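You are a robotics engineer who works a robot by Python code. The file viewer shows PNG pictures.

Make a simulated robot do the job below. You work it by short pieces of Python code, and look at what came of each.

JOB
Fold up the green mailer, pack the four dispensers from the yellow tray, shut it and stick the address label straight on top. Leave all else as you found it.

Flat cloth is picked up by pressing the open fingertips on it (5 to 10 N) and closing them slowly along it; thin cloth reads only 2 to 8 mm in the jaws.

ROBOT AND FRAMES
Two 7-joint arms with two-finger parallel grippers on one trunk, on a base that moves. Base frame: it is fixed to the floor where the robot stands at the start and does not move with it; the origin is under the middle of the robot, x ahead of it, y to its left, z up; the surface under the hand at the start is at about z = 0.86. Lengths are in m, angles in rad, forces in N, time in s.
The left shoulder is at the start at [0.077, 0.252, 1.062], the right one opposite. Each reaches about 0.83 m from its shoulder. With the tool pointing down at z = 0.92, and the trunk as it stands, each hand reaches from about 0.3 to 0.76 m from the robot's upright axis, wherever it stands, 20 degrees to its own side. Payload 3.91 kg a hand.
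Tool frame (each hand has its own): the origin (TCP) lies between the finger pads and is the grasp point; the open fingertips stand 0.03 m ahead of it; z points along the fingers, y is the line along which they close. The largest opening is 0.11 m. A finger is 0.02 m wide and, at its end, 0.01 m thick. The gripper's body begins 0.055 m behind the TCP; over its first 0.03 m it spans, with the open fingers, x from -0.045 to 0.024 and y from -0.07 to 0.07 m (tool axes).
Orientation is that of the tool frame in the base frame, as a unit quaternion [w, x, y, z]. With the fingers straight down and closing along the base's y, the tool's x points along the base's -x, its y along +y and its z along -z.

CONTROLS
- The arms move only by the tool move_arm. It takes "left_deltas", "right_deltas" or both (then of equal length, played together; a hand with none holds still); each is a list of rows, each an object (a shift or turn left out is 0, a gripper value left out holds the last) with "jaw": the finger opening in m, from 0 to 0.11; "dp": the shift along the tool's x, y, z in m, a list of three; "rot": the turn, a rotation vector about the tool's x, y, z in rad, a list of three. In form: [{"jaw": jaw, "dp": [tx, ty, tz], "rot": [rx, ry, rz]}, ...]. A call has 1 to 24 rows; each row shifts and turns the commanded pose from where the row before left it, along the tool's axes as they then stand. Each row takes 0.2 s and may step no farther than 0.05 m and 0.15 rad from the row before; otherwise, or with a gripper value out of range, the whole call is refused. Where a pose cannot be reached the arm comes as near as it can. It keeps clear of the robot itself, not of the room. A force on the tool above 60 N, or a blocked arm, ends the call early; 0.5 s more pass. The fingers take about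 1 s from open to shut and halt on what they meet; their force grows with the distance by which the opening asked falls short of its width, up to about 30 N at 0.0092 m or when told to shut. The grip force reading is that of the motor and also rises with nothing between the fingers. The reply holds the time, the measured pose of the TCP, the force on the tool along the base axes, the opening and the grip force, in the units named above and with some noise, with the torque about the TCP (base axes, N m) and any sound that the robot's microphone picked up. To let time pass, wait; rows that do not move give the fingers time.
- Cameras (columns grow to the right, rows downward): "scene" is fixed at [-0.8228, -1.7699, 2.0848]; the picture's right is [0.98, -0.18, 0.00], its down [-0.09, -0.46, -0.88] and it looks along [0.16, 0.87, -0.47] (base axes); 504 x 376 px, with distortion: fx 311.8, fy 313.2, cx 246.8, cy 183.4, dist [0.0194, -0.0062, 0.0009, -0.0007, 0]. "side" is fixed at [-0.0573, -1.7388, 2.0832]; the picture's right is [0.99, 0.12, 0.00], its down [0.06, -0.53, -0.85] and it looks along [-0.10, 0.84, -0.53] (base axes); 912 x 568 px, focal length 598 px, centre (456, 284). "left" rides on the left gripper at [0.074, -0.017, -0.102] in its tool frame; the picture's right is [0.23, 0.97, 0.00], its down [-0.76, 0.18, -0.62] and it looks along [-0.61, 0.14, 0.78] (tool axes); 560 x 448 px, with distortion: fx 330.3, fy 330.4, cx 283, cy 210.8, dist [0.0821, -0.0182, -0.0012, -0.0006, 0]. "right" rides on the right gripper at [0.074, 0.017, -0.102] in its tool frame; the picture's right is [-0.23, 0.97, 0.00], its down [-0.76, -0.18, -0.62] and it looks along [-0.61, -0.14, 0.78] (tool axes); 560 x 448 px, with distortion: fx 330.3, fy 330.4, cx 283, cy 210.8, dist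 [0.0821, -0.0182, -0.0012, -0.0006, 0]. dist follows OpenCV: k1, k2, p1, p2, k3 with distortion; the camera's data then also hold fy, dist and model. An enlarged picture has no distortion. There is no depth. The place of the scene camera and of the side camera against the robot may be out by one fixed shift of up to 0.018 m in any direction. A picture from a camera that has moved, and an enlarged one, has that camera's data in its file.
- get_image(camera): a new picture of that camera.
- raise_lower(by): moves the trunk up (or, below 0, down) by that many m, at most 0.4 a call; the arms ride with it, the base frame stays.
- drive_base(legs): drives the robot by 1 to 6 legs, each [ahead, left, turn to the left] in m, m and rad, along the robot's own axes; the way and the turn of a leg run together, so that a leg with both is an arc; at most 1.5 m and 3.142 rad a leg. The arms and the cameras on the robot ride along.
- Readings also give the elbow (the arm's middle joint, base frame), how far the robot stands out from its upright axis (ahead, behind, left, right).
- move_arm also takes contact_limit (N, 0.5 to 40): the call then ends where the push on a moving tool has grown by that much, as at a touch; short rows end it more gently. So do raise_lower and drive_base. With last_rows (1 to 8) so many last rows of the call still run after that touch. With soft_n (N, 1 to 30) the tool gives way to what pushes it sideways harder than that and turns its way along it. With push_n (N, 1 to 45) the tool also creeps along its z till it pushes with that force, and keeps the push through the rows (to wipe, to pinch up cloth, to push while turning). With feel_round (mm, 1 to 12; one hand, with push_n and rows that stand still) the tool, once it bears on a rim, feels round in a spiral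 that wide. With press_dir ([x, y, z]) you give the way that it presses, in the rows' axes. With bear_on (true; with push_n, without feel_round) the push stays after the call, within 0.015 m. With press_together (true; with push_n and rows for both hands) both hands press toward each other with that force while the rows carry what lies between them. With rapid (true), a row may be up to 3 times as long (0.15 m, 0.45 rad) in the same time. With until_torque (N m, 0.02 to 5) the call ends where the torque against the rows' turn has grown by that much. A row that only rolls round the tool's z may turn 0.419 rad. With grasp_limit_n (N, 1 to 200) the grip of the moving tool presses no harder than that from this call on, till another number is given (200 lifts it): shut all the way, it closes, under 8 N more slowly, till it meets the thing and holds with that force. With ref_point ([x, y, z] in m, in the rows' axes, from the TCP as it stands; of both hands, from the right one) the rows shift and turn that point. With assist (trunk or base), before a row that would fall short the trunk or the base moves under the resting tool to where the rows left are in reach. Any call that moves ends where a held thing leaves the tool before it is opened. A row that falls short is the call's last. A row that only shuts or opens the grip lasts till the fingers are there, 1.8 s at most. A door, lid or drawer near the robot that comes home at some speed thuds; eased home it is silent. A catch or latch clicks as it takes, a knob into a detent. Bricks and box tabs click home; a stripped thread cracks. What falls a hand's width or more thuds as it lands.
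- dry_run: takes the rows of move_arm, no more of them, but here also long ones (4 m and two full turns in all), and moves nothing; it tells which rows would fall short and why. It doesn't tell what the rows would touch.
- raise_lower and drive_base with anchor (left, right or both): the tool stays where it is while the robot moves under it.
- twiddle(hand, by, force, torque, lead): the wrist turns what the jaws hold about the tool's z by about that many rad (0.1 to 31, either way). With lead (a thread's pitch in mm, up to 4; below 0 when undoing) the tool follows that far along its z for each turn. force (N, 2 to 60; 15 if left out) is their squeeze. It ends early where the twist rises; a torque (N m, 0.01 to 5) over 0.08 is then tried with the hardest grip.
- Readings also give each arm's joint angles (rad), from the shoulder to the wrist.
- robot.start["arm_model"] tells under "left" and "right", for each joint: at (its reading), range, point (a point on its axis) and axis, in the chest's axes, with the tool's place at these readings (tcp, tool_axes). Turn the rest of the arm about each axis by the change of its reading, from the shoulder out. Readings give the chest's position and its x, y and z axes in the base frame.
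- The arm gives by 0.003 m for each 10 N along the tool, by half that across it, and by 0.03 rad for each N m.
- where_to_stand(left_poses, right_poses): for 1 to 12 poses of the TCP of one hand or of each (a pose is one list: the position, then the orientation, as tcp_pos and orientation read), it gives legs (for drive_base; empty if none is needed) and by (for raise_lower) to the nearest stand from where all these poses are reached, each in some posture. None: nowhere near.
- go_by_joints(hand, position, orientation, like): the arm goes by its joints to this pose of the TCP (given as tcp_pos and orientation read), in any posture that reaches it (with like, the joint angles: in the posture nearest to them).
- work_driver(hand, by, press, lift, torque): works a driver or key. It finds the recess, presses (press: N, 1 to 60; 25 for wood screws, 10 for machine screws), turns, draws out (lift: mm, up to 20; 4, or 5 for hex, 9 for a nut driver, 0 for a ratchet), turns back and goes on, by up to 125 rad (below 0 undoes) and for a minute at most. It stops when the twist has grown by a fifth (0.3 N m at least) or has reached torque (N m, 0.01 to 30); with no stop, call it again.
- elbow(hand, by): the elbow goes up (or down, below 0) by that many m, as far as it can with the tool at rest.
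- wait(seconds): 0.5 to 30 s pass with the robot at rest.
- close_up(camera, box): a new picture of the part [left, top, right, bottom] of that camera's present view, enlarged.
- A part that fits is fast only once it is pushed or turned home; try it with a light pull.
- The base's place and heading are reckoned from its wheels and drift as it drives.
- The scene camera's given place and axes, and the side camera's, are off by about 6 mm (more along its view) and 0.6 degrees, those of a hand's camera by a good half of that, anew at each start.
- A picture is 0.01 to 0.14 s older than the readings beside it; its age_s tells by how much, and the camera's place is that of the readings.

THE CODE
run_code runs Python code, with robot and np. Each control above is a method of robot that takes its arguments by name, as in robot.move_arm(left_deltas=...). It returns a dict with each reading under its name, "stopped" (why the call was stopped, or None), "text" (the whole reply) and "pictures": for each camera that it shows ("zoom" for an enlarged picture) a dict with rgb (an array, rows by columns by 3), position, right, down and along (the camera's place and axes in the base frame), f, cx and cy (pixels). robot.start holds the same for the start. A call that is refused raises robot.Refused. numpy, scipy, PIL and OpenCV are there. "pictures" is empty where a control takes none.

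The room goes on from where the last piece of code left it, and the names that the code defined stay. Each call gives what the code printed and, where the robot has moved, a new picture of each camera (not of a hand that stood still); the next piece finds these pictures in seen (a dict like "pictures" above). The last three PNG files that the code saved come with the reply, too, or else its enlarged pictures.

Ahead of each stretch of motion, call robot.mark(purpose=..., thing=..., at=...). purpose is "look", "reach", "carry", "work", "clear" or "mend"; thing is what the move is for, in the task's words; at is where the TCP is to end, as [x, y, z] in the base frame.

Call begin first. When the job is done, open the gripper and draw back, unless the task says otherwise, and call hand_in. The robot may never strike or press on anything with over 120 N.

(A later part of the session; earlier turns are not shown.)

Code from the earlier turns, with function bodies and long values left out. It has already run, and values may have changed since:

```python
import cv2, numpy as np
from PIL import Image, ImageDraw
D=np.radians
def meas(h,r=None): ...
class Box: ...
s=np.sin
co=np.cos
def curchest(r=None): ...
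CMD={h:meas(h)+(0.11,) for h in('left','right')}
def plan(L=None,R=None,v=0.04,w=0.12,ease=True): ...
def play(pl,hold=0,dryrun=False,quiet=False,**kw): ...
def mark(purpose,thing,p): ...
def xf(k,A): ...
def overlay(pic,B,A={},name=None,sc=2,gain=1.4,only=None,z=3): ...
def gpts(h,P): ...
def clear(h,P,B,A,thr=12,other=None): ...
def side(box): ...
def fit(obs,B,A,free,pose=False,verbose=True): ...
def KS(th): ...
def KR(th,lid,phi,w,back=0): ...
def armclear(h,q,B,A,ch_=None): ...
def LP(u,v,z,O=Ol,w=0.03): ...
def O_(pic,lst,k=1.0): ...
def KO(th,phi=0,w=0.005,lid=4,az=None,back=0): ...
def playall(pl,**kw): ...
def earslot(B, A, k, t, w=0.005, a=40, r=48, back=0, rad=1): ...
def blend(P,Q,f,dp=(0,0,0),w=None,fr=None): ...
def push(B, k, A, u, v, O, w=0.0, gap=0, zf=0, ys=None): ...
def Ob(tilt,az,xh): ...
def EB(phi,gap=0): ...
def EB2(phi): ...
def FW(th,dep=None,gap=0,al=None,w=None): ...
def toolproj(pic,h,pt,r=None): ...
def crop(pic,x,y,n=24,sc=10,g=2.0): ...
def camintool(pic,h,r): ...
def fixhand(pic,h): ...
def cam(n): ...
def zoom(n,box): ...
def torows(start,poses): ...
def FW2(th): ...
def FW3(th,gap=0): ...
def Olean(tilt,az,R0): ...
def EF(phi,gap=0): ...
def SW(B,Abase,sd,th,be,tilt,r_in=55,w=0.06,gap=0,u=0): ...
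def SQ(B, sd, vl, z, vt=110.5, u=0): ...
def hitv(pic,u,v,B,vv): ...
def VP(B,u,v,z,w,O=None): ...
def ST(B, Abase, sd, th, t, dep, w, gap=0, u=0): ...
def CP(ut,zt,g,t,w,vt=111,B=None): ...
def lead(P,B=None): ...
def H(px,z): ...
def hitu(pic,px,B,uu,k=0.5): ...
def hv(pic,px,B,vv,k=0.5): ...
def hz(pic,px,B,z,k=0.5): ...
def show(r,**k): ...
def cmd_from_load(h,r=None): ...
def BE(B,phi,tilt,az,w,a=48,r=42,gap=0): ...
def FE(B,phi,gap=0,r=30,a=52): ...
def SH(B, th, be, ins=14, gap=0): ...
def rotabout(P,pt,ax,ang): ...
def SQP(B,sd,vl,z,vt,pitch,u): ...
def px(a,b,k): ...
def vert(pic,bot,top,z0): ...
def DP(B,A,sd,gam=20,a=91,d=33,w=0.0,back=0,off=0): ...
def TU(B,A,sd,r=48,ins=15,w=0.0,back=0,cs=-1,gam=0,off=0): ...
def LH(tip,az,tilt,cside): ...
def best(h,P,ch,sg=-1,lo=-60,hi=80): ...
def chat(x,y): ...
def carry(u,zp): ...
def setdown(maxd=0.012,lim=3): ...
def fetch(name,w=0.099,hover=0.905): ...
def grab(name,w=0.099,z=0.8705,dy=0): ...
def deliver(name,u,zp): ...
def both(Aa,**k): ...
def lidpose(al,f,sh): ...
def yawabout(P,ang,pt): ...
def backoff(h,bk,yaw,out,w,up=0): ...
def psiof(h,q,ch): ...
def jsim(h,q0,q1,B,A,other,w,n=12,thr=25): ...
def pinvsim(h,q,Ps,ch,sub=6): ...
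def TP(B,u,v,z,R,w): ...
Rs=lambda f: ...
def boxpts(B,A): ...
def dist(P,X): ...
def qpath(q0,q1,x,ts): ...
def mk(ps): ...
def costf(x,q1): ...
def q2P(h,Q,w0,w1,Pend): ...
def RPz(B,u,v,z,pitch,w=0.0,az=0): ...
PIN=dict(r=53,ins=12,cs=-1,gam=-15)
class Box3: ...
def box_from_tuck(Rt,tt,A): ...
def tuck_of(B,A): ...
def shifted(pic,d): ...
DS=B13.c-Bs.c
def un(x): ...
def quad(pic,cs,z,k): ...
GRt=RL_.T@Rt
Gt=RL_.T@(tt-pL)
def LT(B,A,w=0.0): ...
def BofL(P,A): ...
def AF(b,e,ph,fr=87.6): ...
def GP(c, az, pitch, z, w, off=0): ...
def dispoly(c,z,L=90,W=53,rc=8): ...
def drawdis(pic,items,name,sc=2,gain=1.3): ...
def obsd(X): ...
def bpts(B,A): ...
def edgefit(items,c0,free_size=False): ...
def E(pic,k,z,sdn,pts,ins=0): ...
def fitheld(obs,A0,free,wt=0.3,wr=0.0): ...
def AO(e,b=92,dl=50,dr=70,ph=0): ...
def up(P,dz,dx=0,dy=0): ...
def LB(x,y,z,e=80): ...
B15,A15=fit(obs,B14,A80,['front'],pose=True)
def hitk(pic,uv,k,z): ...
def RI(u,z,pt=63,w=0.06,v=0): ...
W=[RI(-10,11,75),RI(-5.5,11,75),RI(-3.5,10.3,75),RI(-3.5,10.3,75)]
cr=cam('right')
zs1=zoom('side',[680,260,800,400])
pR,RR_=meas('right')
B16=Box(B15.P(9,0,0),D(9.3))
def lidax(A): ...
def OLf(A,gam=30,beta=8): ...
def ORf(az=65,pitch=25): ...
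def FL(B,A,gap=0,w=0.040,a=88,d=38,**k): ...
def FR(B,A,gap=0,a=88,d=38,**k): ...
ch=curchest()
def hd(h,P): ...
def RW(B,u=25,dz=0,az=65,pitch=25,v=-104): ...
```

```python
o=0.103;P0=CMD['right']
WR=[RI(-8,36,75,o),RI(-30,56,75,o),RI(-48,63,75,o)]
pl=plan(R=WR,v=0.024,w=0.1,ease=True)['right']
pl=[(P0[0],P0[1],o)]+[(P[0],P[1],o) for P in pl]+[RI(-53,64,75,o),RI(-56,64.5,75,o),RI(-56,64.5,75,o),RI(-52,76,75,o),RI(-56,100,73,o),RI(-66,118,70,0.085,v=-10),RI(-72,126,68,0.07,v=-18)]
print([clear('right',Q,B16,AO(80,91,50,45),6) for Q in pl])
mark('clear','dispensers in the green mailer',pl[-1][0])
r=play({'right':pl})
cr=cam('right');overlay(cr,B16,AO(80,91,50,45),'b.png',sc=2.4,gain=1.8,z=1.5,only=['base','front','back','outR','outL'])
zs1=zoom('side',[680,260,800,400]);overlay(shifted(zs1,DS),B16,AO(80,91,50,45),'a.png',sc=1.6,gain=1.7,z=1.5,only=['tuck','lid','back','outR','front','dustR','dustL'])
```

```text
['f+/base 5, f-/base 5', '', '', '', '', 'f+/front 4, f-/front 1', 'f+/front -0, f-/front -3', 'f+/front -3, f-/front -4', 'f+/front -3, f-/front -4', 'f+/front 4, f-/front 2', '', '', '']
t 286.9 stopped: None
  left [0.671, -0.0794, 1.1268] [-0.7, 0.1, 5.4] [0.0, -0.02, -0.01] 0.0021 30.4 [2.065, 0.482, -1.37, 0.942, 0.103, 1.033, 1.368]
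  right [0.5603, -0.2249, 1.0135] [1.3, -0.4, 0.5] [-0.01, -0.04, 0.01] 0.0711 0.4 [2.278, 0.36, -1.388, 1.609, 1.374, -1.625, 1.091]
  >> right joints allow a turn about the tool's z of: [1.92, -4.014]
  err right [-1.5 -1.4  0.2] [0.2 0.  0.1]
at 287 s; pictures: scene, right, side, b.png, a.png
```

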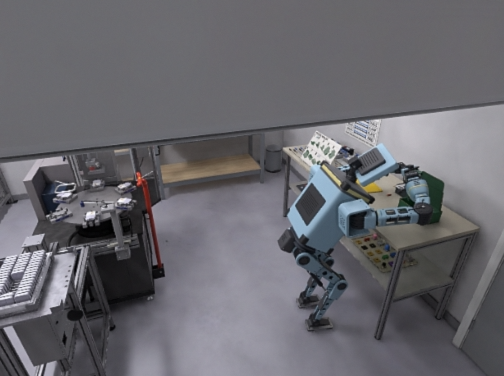

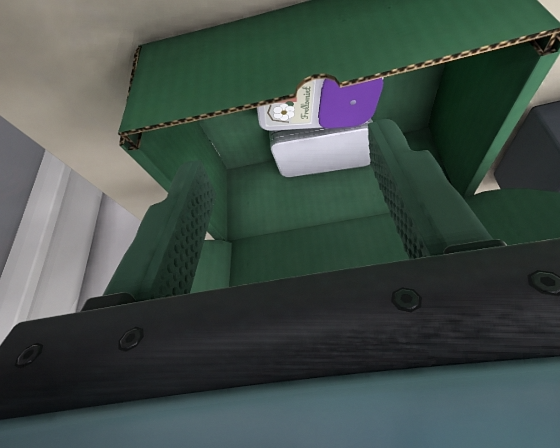

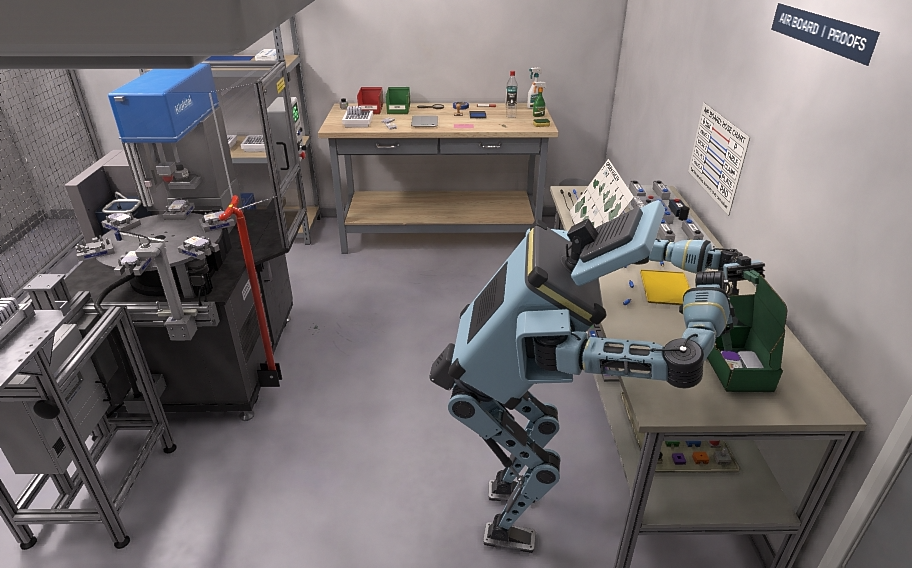

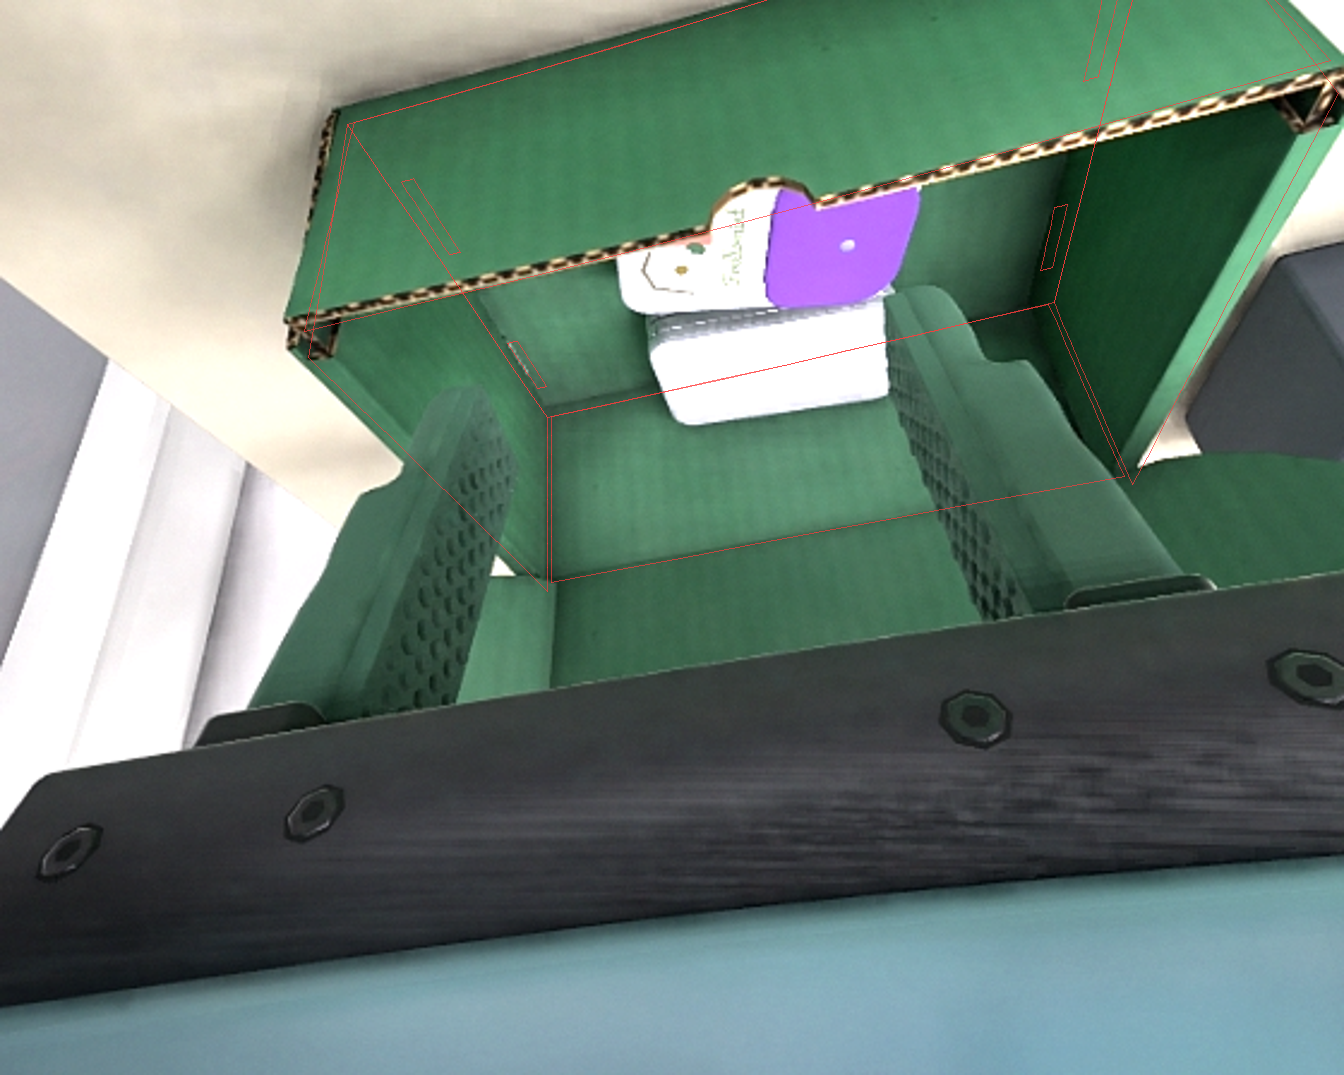

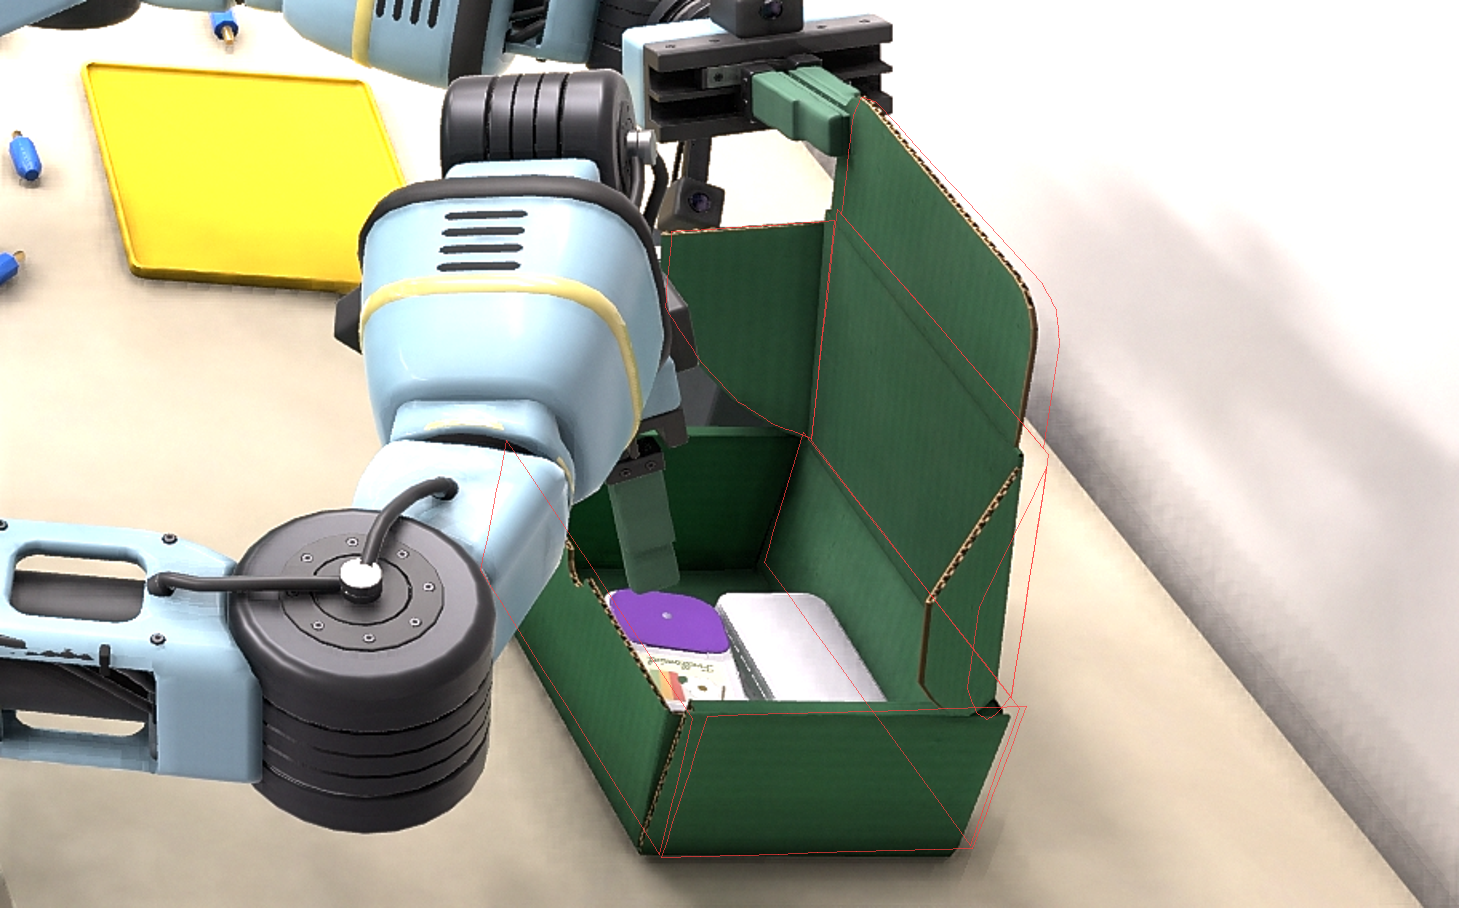

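```python
obsR=O_(cr,[('base',(-73,-108.5,0),(333,110)),('front',(-154.5,-105,1.5),(293,321)),('base',(-73,-108.5,86),(289,348)),('base',(-73,-99.5,87.5),(330,356)),('base',(-73,99.5,87.5),(1298,130)),('front',(-154.5,-12,1.5),(707,232)),('front',(-154.5,12,1.5),(817,205)),('base',(71.5,-99.5,3),(550,405)),('base',(71.5,99.5,3),(1036,300)),('back',(153.5,-97.5,3),(556,583))],1/2.4)
B17,A17=fit(obsR,B16,AO(80,91,50,45),['front','back'],pose=True)
obsS=O_(zs1,[('base',(-73,-108.5,0),(641,853)),('base',(73,-108.5,0),(952,856)),('base',(73,-108.5,86),(1010,715)),('base',(-73,-108.5,86),(686,711)),('front',(-154.5,-105,1.5),(674,710)),('lid',(294,-97.5,1.5),(1021,452)),('lid',(294,97.5,1.5),(826,212)),('dustR',(261,-170,1.5),(930,601)),('dustR',(215,-170,1.5),(922,682)),('dustL',(261,170,1.5),(663,234)),('tuck',(369,-74,1.5),(1020,280))],1/1.6)
Bs,As=fit(obsS,B17,A17,['front','lid','dustL','dustR','tuck'],pose=True)
pL,RL_=meas('left');Rt,tt=RL_@GRt,pL+RL_@Gt;print('tuck hinge from L hand',B17.inv(tt+Rt@np.array([294,85,1.5])/1000))
zs3=zoom('side',[712,350,792,395]);Image.fromarray(np.clip(zs3['rgb']*2.2,0,255).astype(np.uint8)).resize((1459,909),Image.BICUBIC).save('a.png')
```

```text
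{'back': 86.9, 'lid': 9.0, 'earBL': 90.0, 'dustR': 45.0, 'earBR': 90.0, 'front': 87.2, 'earFR': 90.0, 'earFL': 90.0, 'outR': 90.0, 'stripR': 88.0, 'inR': 92.0, 'outL': 90.0, 'stripL': 88.0, 'inL': 91.0, 'dustL': 50.0, 'tuck': 0.0} [ 0.6495 -0.1948  0.8595] 7.83 res mm [[0.8, -0.7], [1.1, 0.1], [0.9, -0.4], [-0.4, -3.1], [-0.8, -3.7], [-1.5, -0.2], [-0.7, -0.3], [0.7, 2.9], [-4.3, 5.3], [2.1, -1.9]]
{'back': 86.9, 'lid': 16.2, 'earBL': 90.0, 'dustR': 53.0, 'earBR': 90.0, 'front': 88.0, 'earFR': 90.0, 'earFL': 90.0, 'outR': 90.0, 'stripR': 88.0, 'inR': 92.0, 'outL': 90.0, 'stripL': 88.0, 'inL': 91.0, 'dustL': 49.8, 'tuck': -4.3} [ 0.6434 -0.195   0.8595] 7.75 res mm [[-0.9, 0.8], [1.1, -2.7], [-0.9, -4.2], [-0.4, -0.2], [0.0, 0.4], [0.9, 1.4], [-0.7, -1.3], [-0.9, 0.3], [0.6, 0.1], [1.1, 0.6], [0.1, 1.3]]
tuck hinge from L hand [ 41.3011  85.4717 227.3674]
at 287 s; pictures: a.png
```

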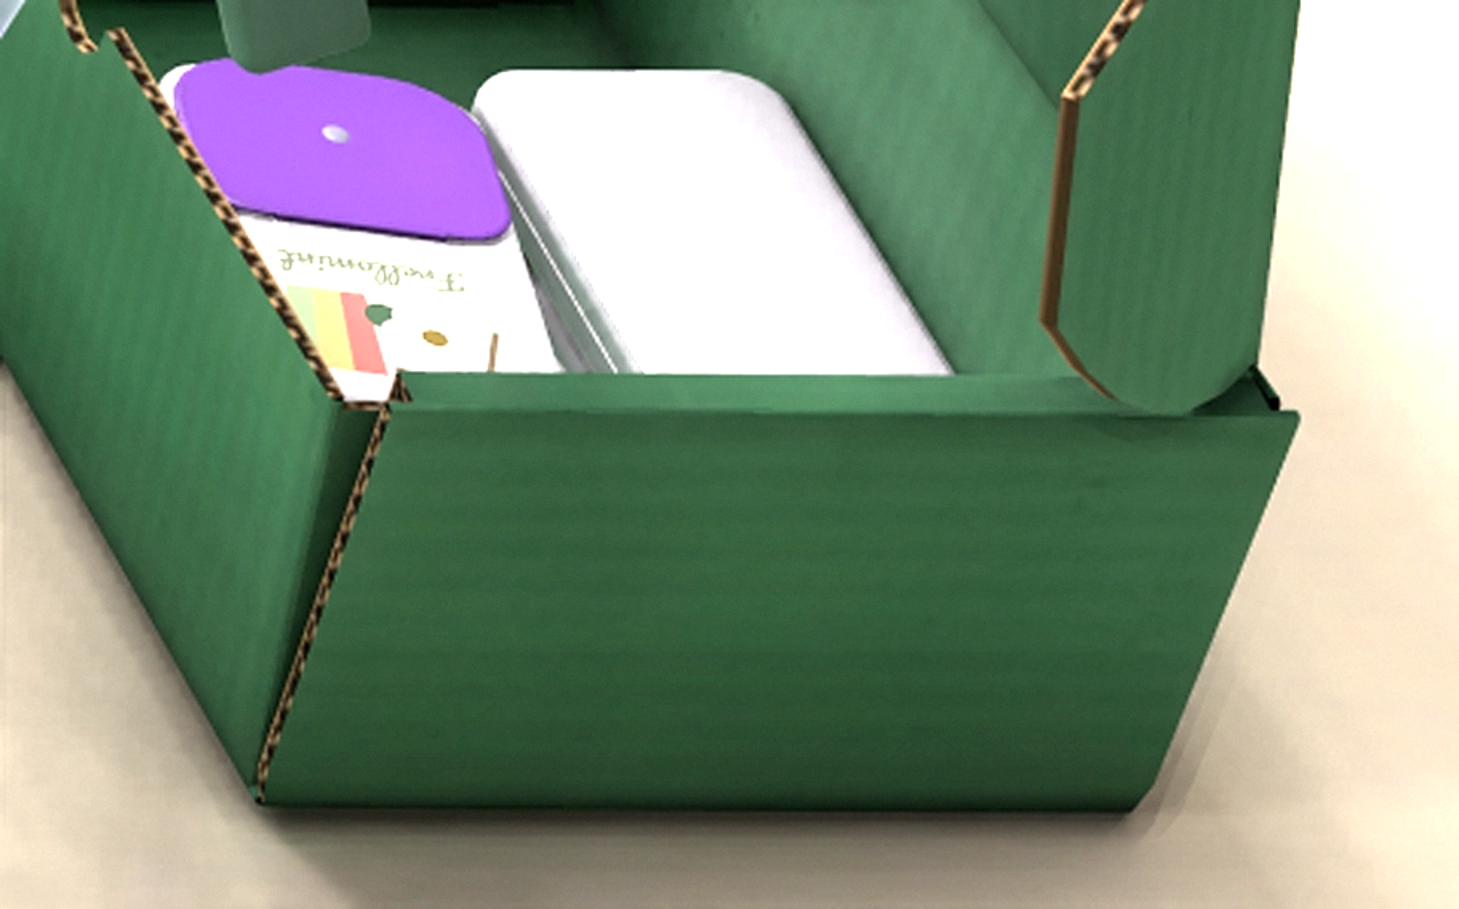

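```python
DS=B17.c-Bs.c;B16=B17
def AO(e,b=91,dl=50,dr=53,ph=0): return dict(AF(b,e,ph,86.8),dustL=dl,dustR=dr)
def mv(P,B,du=0,dv=0,dz=0,w=None): return (P[0]+B.R@np.array([du,dv,dz])/1000,P[1],P[2] if w is None else w)
def tipof(P,B): return B.inv(P[0]+P[1][:,2]*0.03)
A83=AO(83)
PLp=FL(B17,A83,0);PLp=mv(PLp,B17,0,158-tipof(PLp,B17)[1]);PRp=FR(B17,A83,0);PRp=mv(PRp,B17,-4,-160-tipof(PRp,B17)[1])
print(tipof(PLp,B17),tipof(PRp,B17))
P0=CMD['left'];Po=mv(P0,B17,3,0,3,0.04);Pb=(Po[0]-Po[1][:,2]*0.032,Po[1],0.04)
WL=[Pb,mv(blend(Pb,PLp,0.5),B17,0,16,0),PLp]
Pc=CMD['right'];WR=[RPz(B17,-72,-85,142,58,0.02,16),RPz(B17,-48,-160,158,42,0.0,38),RPz(B17,-2,-176,166,30,0.0,56),PRp]
pl=plan(L=WL,R=WR,v=0.034,w=0.12)
pl={'left':[Po,Po]+pl['left'],'right':pl['right']+[pl['right'][-1]]*2}
qs=pinvsim('right',np.array(r['right_joint angles']),pl['right'],ch);ql=pinvsim('left',np.array(r['left_joint angles']),pl['left'],ch)
for P,Q,q,q2 in zip(pl['left'],pl['right'],qs,ql): print(tipof(P,B17).round(),clear('left',P,B17,AO(79),10),clear('left',P,B17,AO(87),10),q2.round(1),'| R',tipof(Q,B17).round(),clear('right',Q,B17,AO(79),14),clear('right',Q,B17,AO(87,dr=45),14),q.round(1))
SW=[(83,70),(83,97),(70,98),(55,98),(42,97)]
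ext={'left':pl['left']+[FL(B17,AO(e,91,t,t)) for e,t in SW],'right':pl['right']+[FR(B17,AO(e,91,t,t)) for e,t in SW]}
print(len(ext['left']),play(ext,dryrun=True))
```

```text
[ 61.8765 158.     170.9583] [  33.6612 -160.      167.985 ]
[ 39.  82. 274.]  f+/tuck -4 [ 2.1  0.5 -1.4  0.9  0.1  1.   1.4] | R [-79. -29. 129.]   [ 2.3  0.4 -1.4  1.6  1.4 -1.6  1. ]
[ 39.  82. 274.]  f+/tuck -4 [ 2.1  0.5 -1.4  0.9  0.1  1.   1.4] | R [-77. -54. 135.]   [ 2.3  0.5 -1.4  1.7  1.3 -1.5  0.9]
[ 37.  89. 270.] f+/tuck 4, f-/tuck -0 f+/tuck 8 [ 2.1  0.5 -1.4  0.9  0.1  1.   1.4] | R [-73. -76. 140.]   [ 2.2  0.6 -1.3  1.8  1.3 -1.5  0.8]
[ 39. 101. 269.] f-/tuck 9 f+/tuck 4 [ 2.1  0.5 -1.4  0.9  0.1  1.1  1.4] | R [-70. -98. 145.]   [ 2.2  0.7 -1.3  1.8  1.3 -1.4  0.6]
[ 41. 112. 266.]   [ 2.1  0.5 -1.4  0.9  0.1  1.1  1.4] | R [ -65. -119.  149.]   [ 2.2  0.8 -1.3  1.8  1.4 -1.3  0.5]
[ 43. 122. 260.]   [ 2.1  0.5 -1.4  0.9  0.1  1.1  1.4] | R [ -60. -139.  153.]   [ 2.1  0.8 -1.2  1.8  1.4 -1.2  0.3]
[ 45. 131. 251.]   [ 2.1  0.5 -1.4  0.9  0.   1.2  1.4] | R [ -53. -154.  156.]   [ 2.1  0.9 -1.2  1.7  1.5 -1.1  0.1]
[ 48. 140. 239.]   [ 2.1  0.5 -1.5  0.8 -0.   1.2  1.5] | R [ -44. -163.  159.]   [ 2.   0.9 -1.2  1.7  1.6 -1.1 -0.1]
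[ 50. 146. 227.]   [ 2.2  0.5 -1.6  0.8 -0.1  1.2  1.5] | R [ -32. -169.  162.]   [ 2.   0.9 -1.1  1.6  1.7 -1.  -0.3]
[ 52. 150. 216.]   [ 2.2  0.5 -1.6  0.8 -0.1  1.3  1.5] | R [ -17. -174.  164.]   [ 2.   0.8 -1.1  1.4  1.9 -1.1 -0.5]
[ 54. 152. 206.]   [ 2.2  0.5 -1.6  0.8 -0.2  1.3  1.6] | R [  -0. -176.  166.]   [ 1.9  0.8 -1.   1.3  2.  -1.1 -0.7]
[ 56. 154. 196.]   [ 2.3  0.5 -1.7  0.7 -0.2  1.3  1.6] | R [  21. -167.  167.]  f+/dustR 8 [ 2.   0.6 -1.   1.   2.1 -1.2 -0.9]
[ 58. 156. 186.]   [ 2.3  0.5 -1.7  0.7 -0.3  1.3  1.6] | R [  34. -160.  168.]  f+/dustR 9 [ 2.   0.6 -1.   0.9  2.1 -1.3 -1. ]
[ 61. 157. 176.]   [ 2.3  0.4 -1.8  0.6 -0.3  1.4  1.6] | R [  34. -160.  168.]  f+/dustR 9 [ 2.   0.6 -1.   0.9  2.1 -1.3 -1. ]
[ 62. 158. 171.]   [ 2.3  0.4 -1.8  0.6 -0.3  1.4  1.6] | R [  34. -160.  168.]  f+/dustR 9 [ 2.   0.6 -1.   0.9  2.1 -1.3 -1. ]
20 every row is in reach
at 287 s; pictures: scene, side
```

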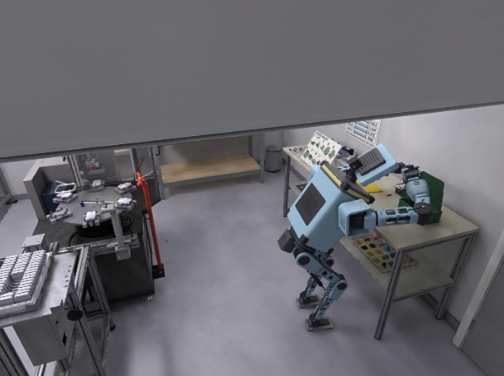

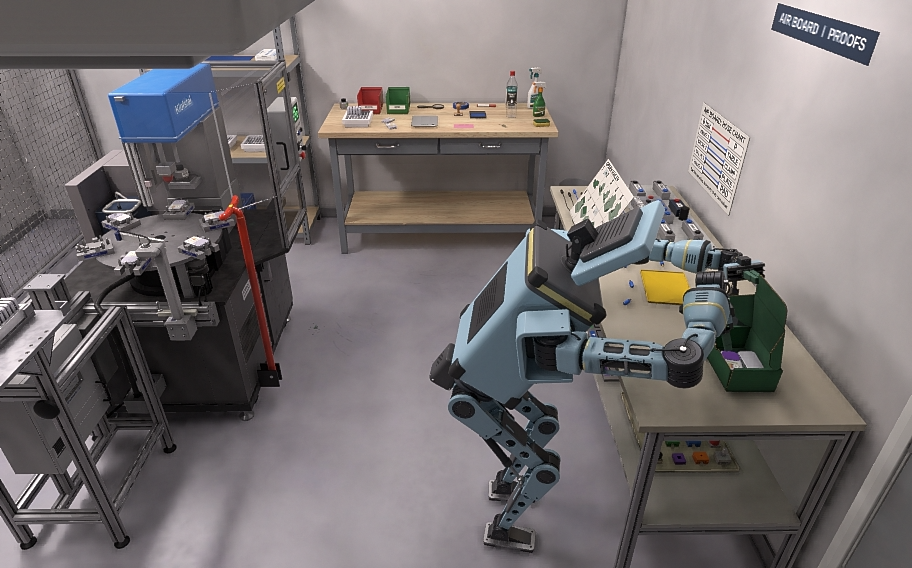

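```python
pl['left']=[(P[0],P[1],0.04) for P in pl['left']]
mark('mend','dust flaps of the green mailer',PLp[0])
r=play(pl)
cr=cam('right');cl=cam('left')
overlay(cr,B17,A83,'b.png',sc=2,gain=1.8,z=0,only=['outR','dustR','lid','front']);overlay(cl,B17,A83,'c.png',sc=2,gain=1.8,z=0,only=['outL','dustL','lid','front'])
zs1=zoom('side',[680,260,800,400]);overlay(shifted(zs1,DS),B17,A83,'a.png',sc=1.6,gain=1.7,z=1.5,only=['tuck','lid','back','outR','front','dustR','dustL'])
```

```text
t 290.9 stopped: None
  left [0.6858, -0.0037, 1.0467] [0.0, 0.9, -0.6] [0.01, 0.0, 0.06] 0.04 0.1 [2.327, 0.431, -1.758, 0.649, -0.379, 1.368, 1.641]
  right [0.6968, -0.374, 1.0392] [-0.3, 0.6, 0.0] [0.0, 0.02, 0.02] 0.0 3.7 [1.983, 0.564, -0.951, 0.906, 2.079, -1.274, -1.03]
  >> left joints allow a turn about the tool's z of: [4.712, -1.396] | right joints allow a turn about the tool's z of: [4.189, -1.92]
  err left [-1.7  0.4  0.9] [-0.  -0.   0.2]
  err right [ 0.2  0.7 -1. ] [-0.2  0.1 -0.1]
at 291 s; pictures: scene, right, left, side, b.png, c.png, a.png
```

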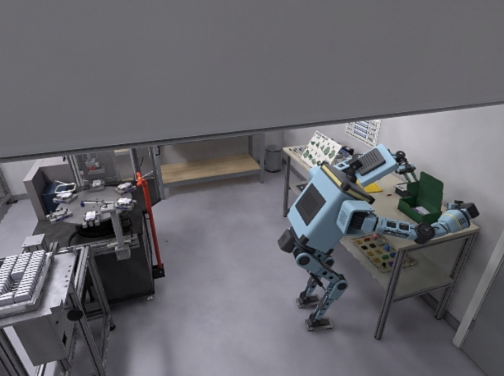

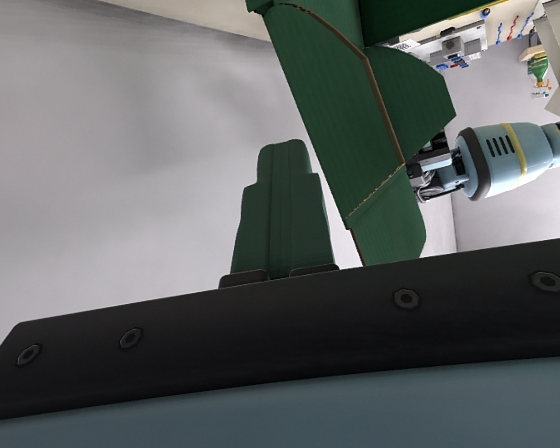

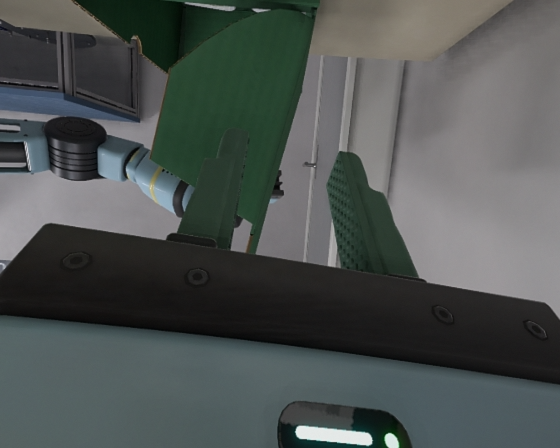

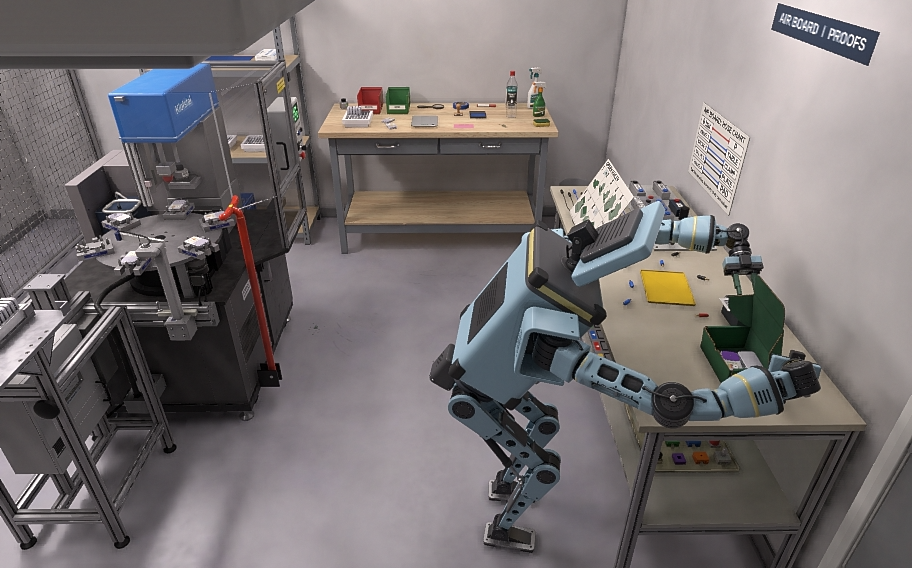

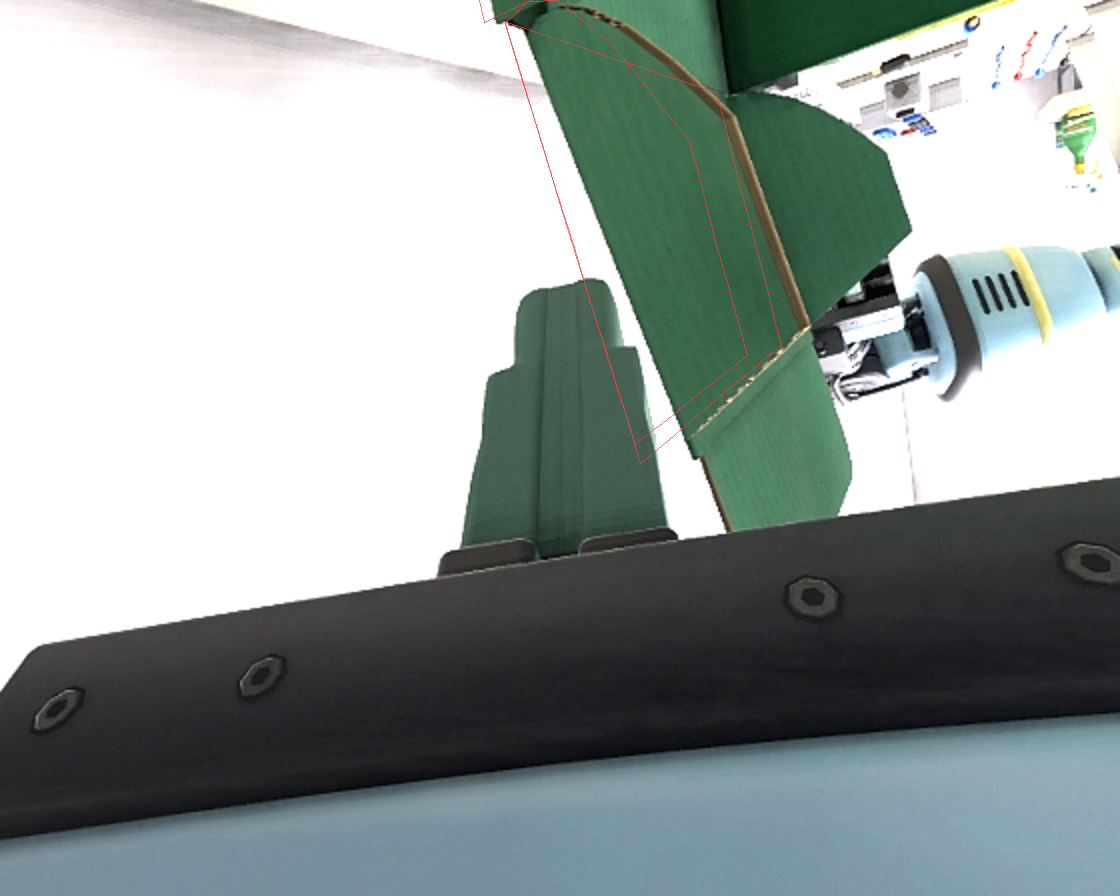

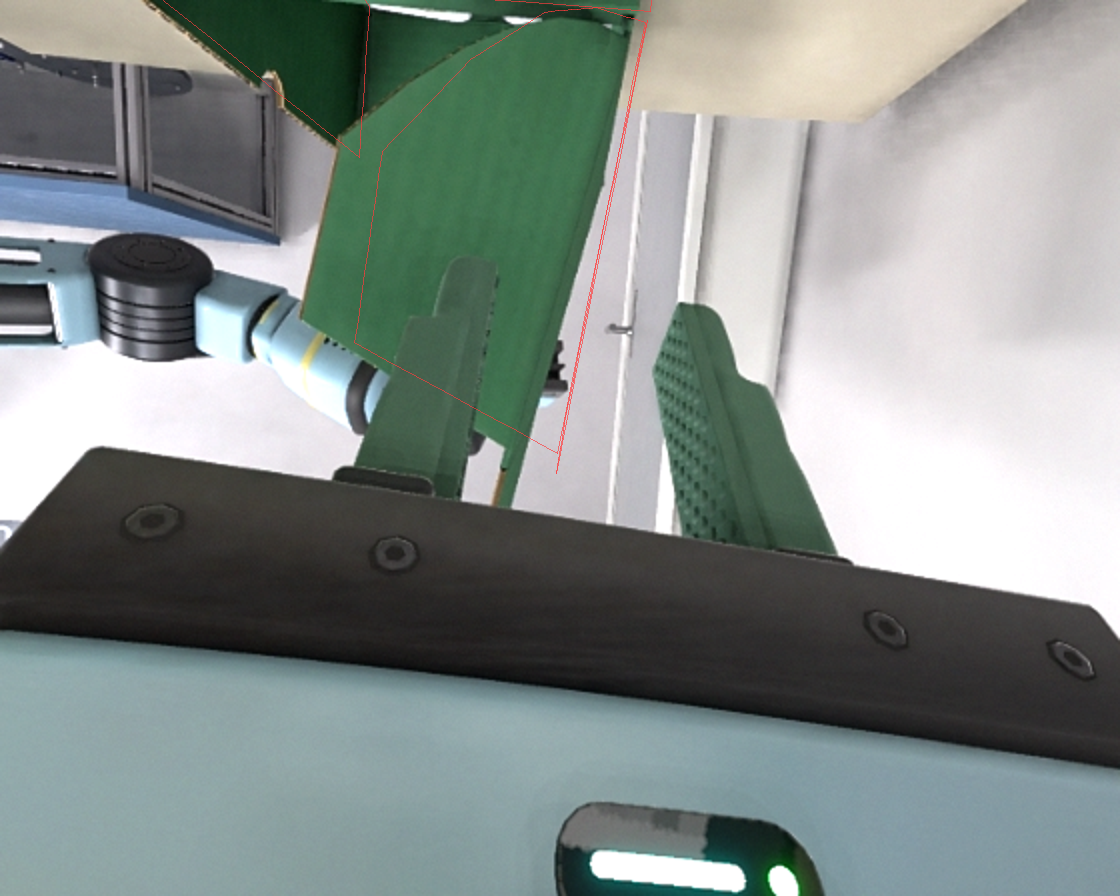

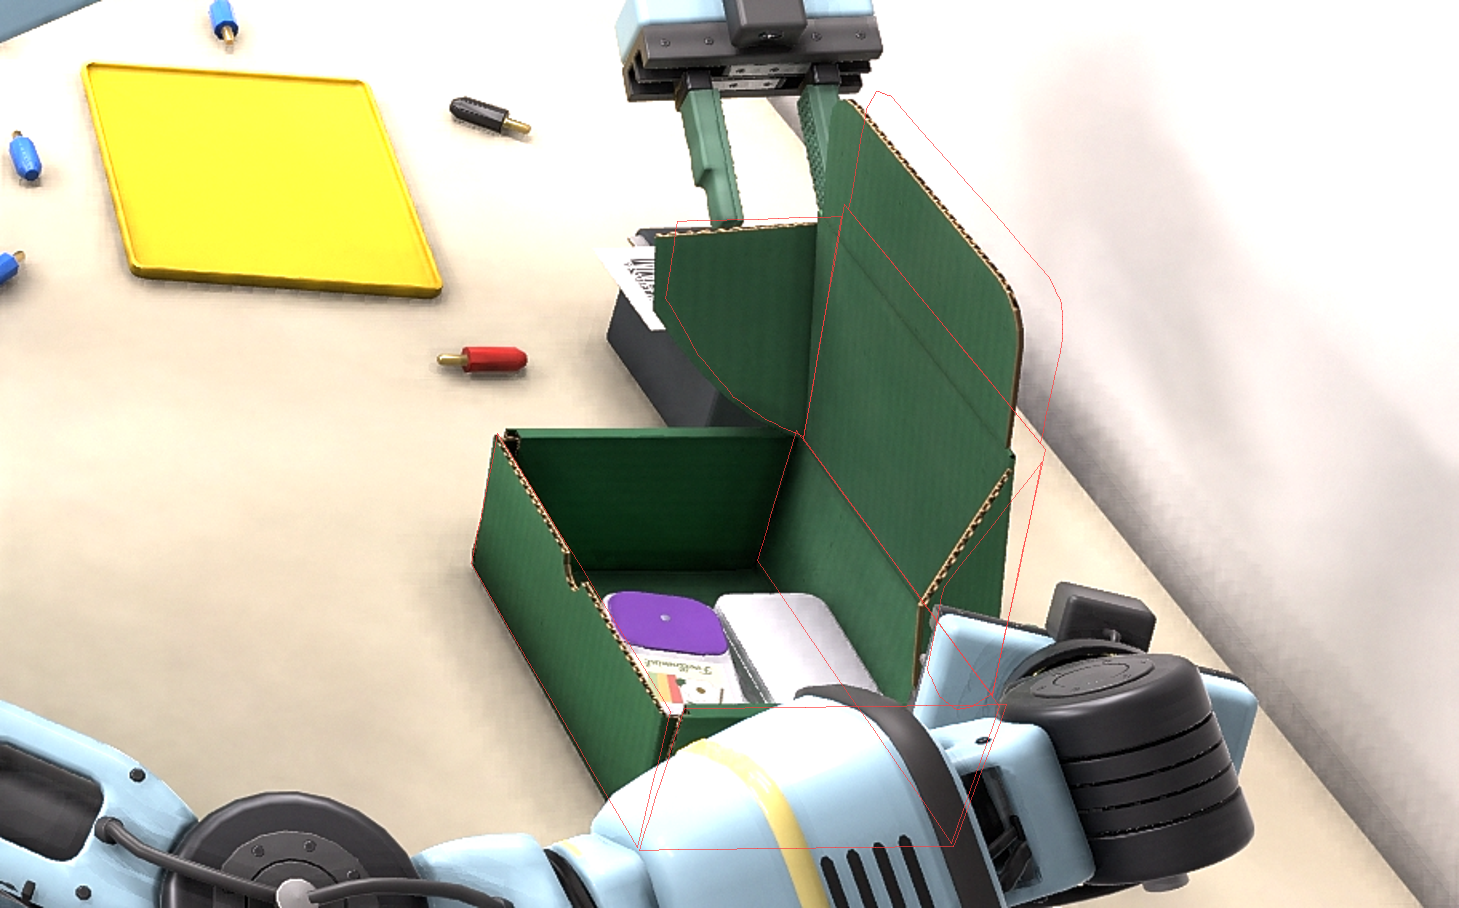

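```python
obs=O_(cr,[('dustR',(261,-170,1.5),(807,328)),('dustR',(215,-170,1.5),(732,117)),('lid',(294,-97.5,0),(694,458)),('dustL',(261,170,3),(911,230)),('dustL',(215,170,3),(887,153)),('base',(73,-108.5,86),(498,22)),('lid',(156,-97.5,0),(527,27))],1/2)+O_(cl,[('dustL',(261,170,1.5),(302,316)),('dustL',(215,170,1.5),(337,140)),('lid',(294,97.5,1.5),(506,468)),('lid',(156,97.5,0),(630,35)),('front',(-154.5,12,1.5),(262,88)),('front',(-154.5,-12,1.5),(283,106))],1/2)
B18,A18=fit(obs,B17,AO(77),['lid','dustL','dustR'],pose=True);print('e',180-A18['back']-A18['lid'])
print(r['right_elbow'],r['left_elbow'],tipof(CMD['left'],B18),tipof(CMD['right'],B18))
overlay(cr,B18,A18,'b.png',sc=2,gain=1.8,z=1.5,only=['outR','dustR','lid','front','dustL']);overlay(cl,B18,A18,'c.png',sc=2,gain=1.8,z=1.5,only=['outL','dustL','lid','front'])
```

```text
{'back': 91.0, 'lid': 10.1, 'earBL': 90.0, 'dustR': 53.2, 'earBR': 90.0, 'front': 86.8, 'earFR': 90.0, 'earFL': 90.0, 'outR': 90.0, 'stripR': 88.0, 'inR': 92.0, 'outL': 90.0, 'stripL': 88.0, 'inL': 91.0, 'dustL': 47.3, 'tuck': 0.0} [ 0.6446 -0.1949  0.8595] 8.12 res mm [[-0.8, -1.5], [-0.3, -3.5], [-4.3, -0.3], [1.1, 2.1], [0.5, -1.0], [0.1, -1.5], [-2.4, -2.4], [1.1, 0.9], [2.3, -3.8], [-0.0, -1.0], [-0.5, -4.5], [-2.4, -3.2], [0.3, -2.1]]
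e 78.87622171462236
[0.3508, -0.578, 1.033] [0.3709, 0.1947, 1.1159] [ 67.5031 157.103  170.9583] [  37.6739 -160.7497  167.985 ]
at 291 s; pictures: b.png, c.png
```

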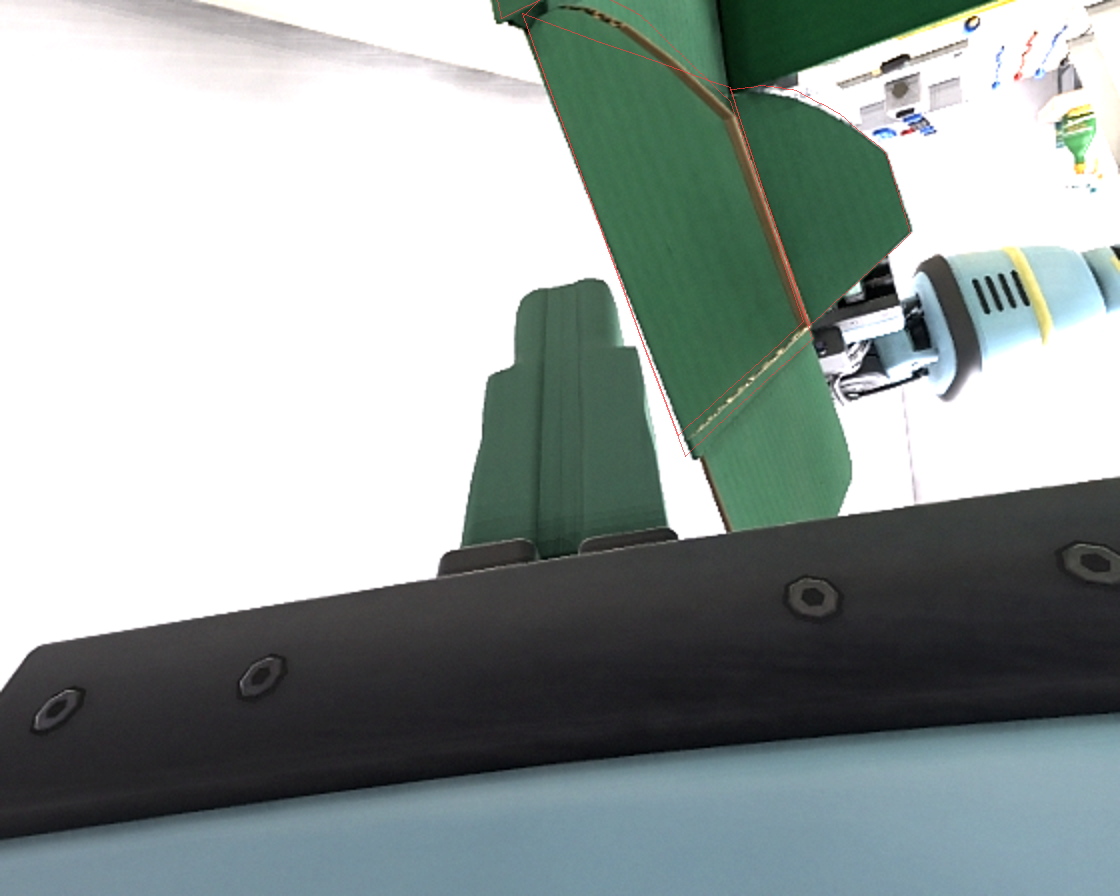

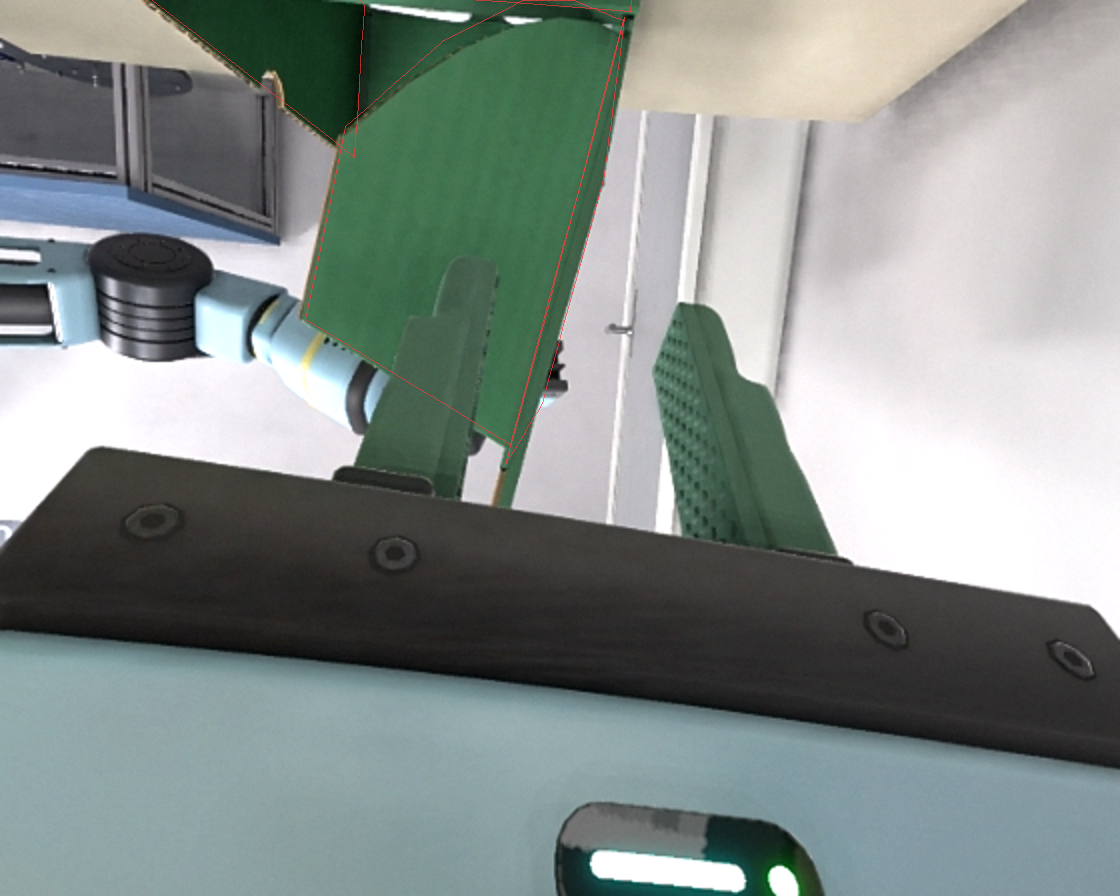

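```python
B16=B18
ST=[(78.5,47,53,9),(78.5,49,54,0),(80.5,66,68,0),(82,84,85,0),(81,97,98.5,0)]
WL=[FL(B18,AO(e,91,tl,tr),g,w=0.046) for e,tl,tr,g in ST];WR=[FR(B18,AO(e,91,tl,tr),g) for e,tl,tr,g in ST]
for (e,tl,tr,g),P,Q in zip(ST,WL,WR): print(tipof(P,B18).round(),clear('left',P,B18,AO(e,91,tl,tr),12),'|',tipof(Q,B18).round(),clear('right',Q,B18,AO(e,91,tl,tr),8))
pl=plan(L=WL,R=WR,v=0.009,w=0.06);print(len(pl['left']))
mark('mend','dust flaps of the green mailer',WL[-1][0])
r=play(pl,hold=1)
An=AO(81,91,97,98)
cr=cam('right');cl=cam('left')
overlay(cr,B18,An,'b.png',sc=2,gain=1.8,z=1.5,only=['outR','dustR','lid']);overlay(cl,B18,An,'c.png',sc=2,gain=1.8,z=1.5,only=['outL','dustL','lid','front'])
zs1=zoom('side',[680,260,800,400]);overlay(shifted(zs1,(0.0012,0,0)),B18,An,'a.png',sc=1.6,gain=1.7,z=1.5,only=['tuck','lid','back','front','dustR','dustL'])
```

```text
[ 66. 132. 172.] f-/dustL 9 | [  36. -136.  166.] 
[ 59. 125. 171.] f-/dustL 0 | [  30. -129.  165.] f+/dustR 1
[ 53. 116. 170.] f-/dustL 0 | [  26. -122.  165.] f+/dustR 1, f-/dustR 7
[ 50. 104. 169.] f+/lid 11, f+/dustL 12, f-/dustL 0 | [  23. -111.  165.] f+/dustR 1, f-/dustR 5
[ 47.  97. 169.] f+/lid 10, f+/dustL 11, f-/dustL 0 | [  19. -100.  164.] f+/dustR 1, f-/dustR 3
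9
t 293.0 stopped: None
  left [0.6754, -0.0657, 1.0445] [-0.1, 2.5, 0.0] [0.02, 0.01, -0.05] 0.046 0.2 [2.349, 0.431, -1.782, 0.864, -0.386, 1.162, 1.703]
  right [0.6698, -0.3183, 1.0366] [0.4, -3.2, -1.4] [-0.06, 0.01, -0.01] 0.0 3.7 [1.939, 0.595, -1.0, 1.162, 2.049, -1.121, -0.867]
  >> left joints allow a turn about the tool's z of: [4.887, -1.571] | right joints allow a turn about the tool's z of: [4.189, -2.094]
  err left [0.3 1.3 0.9] [-0.1  0.2 -0.2]
  err right [-0.3 -0.7  0.1] [-0.1  0.1  0.1]
at 293 s; pictures: scene, right, left, side, b.png, c.png, a.png
```

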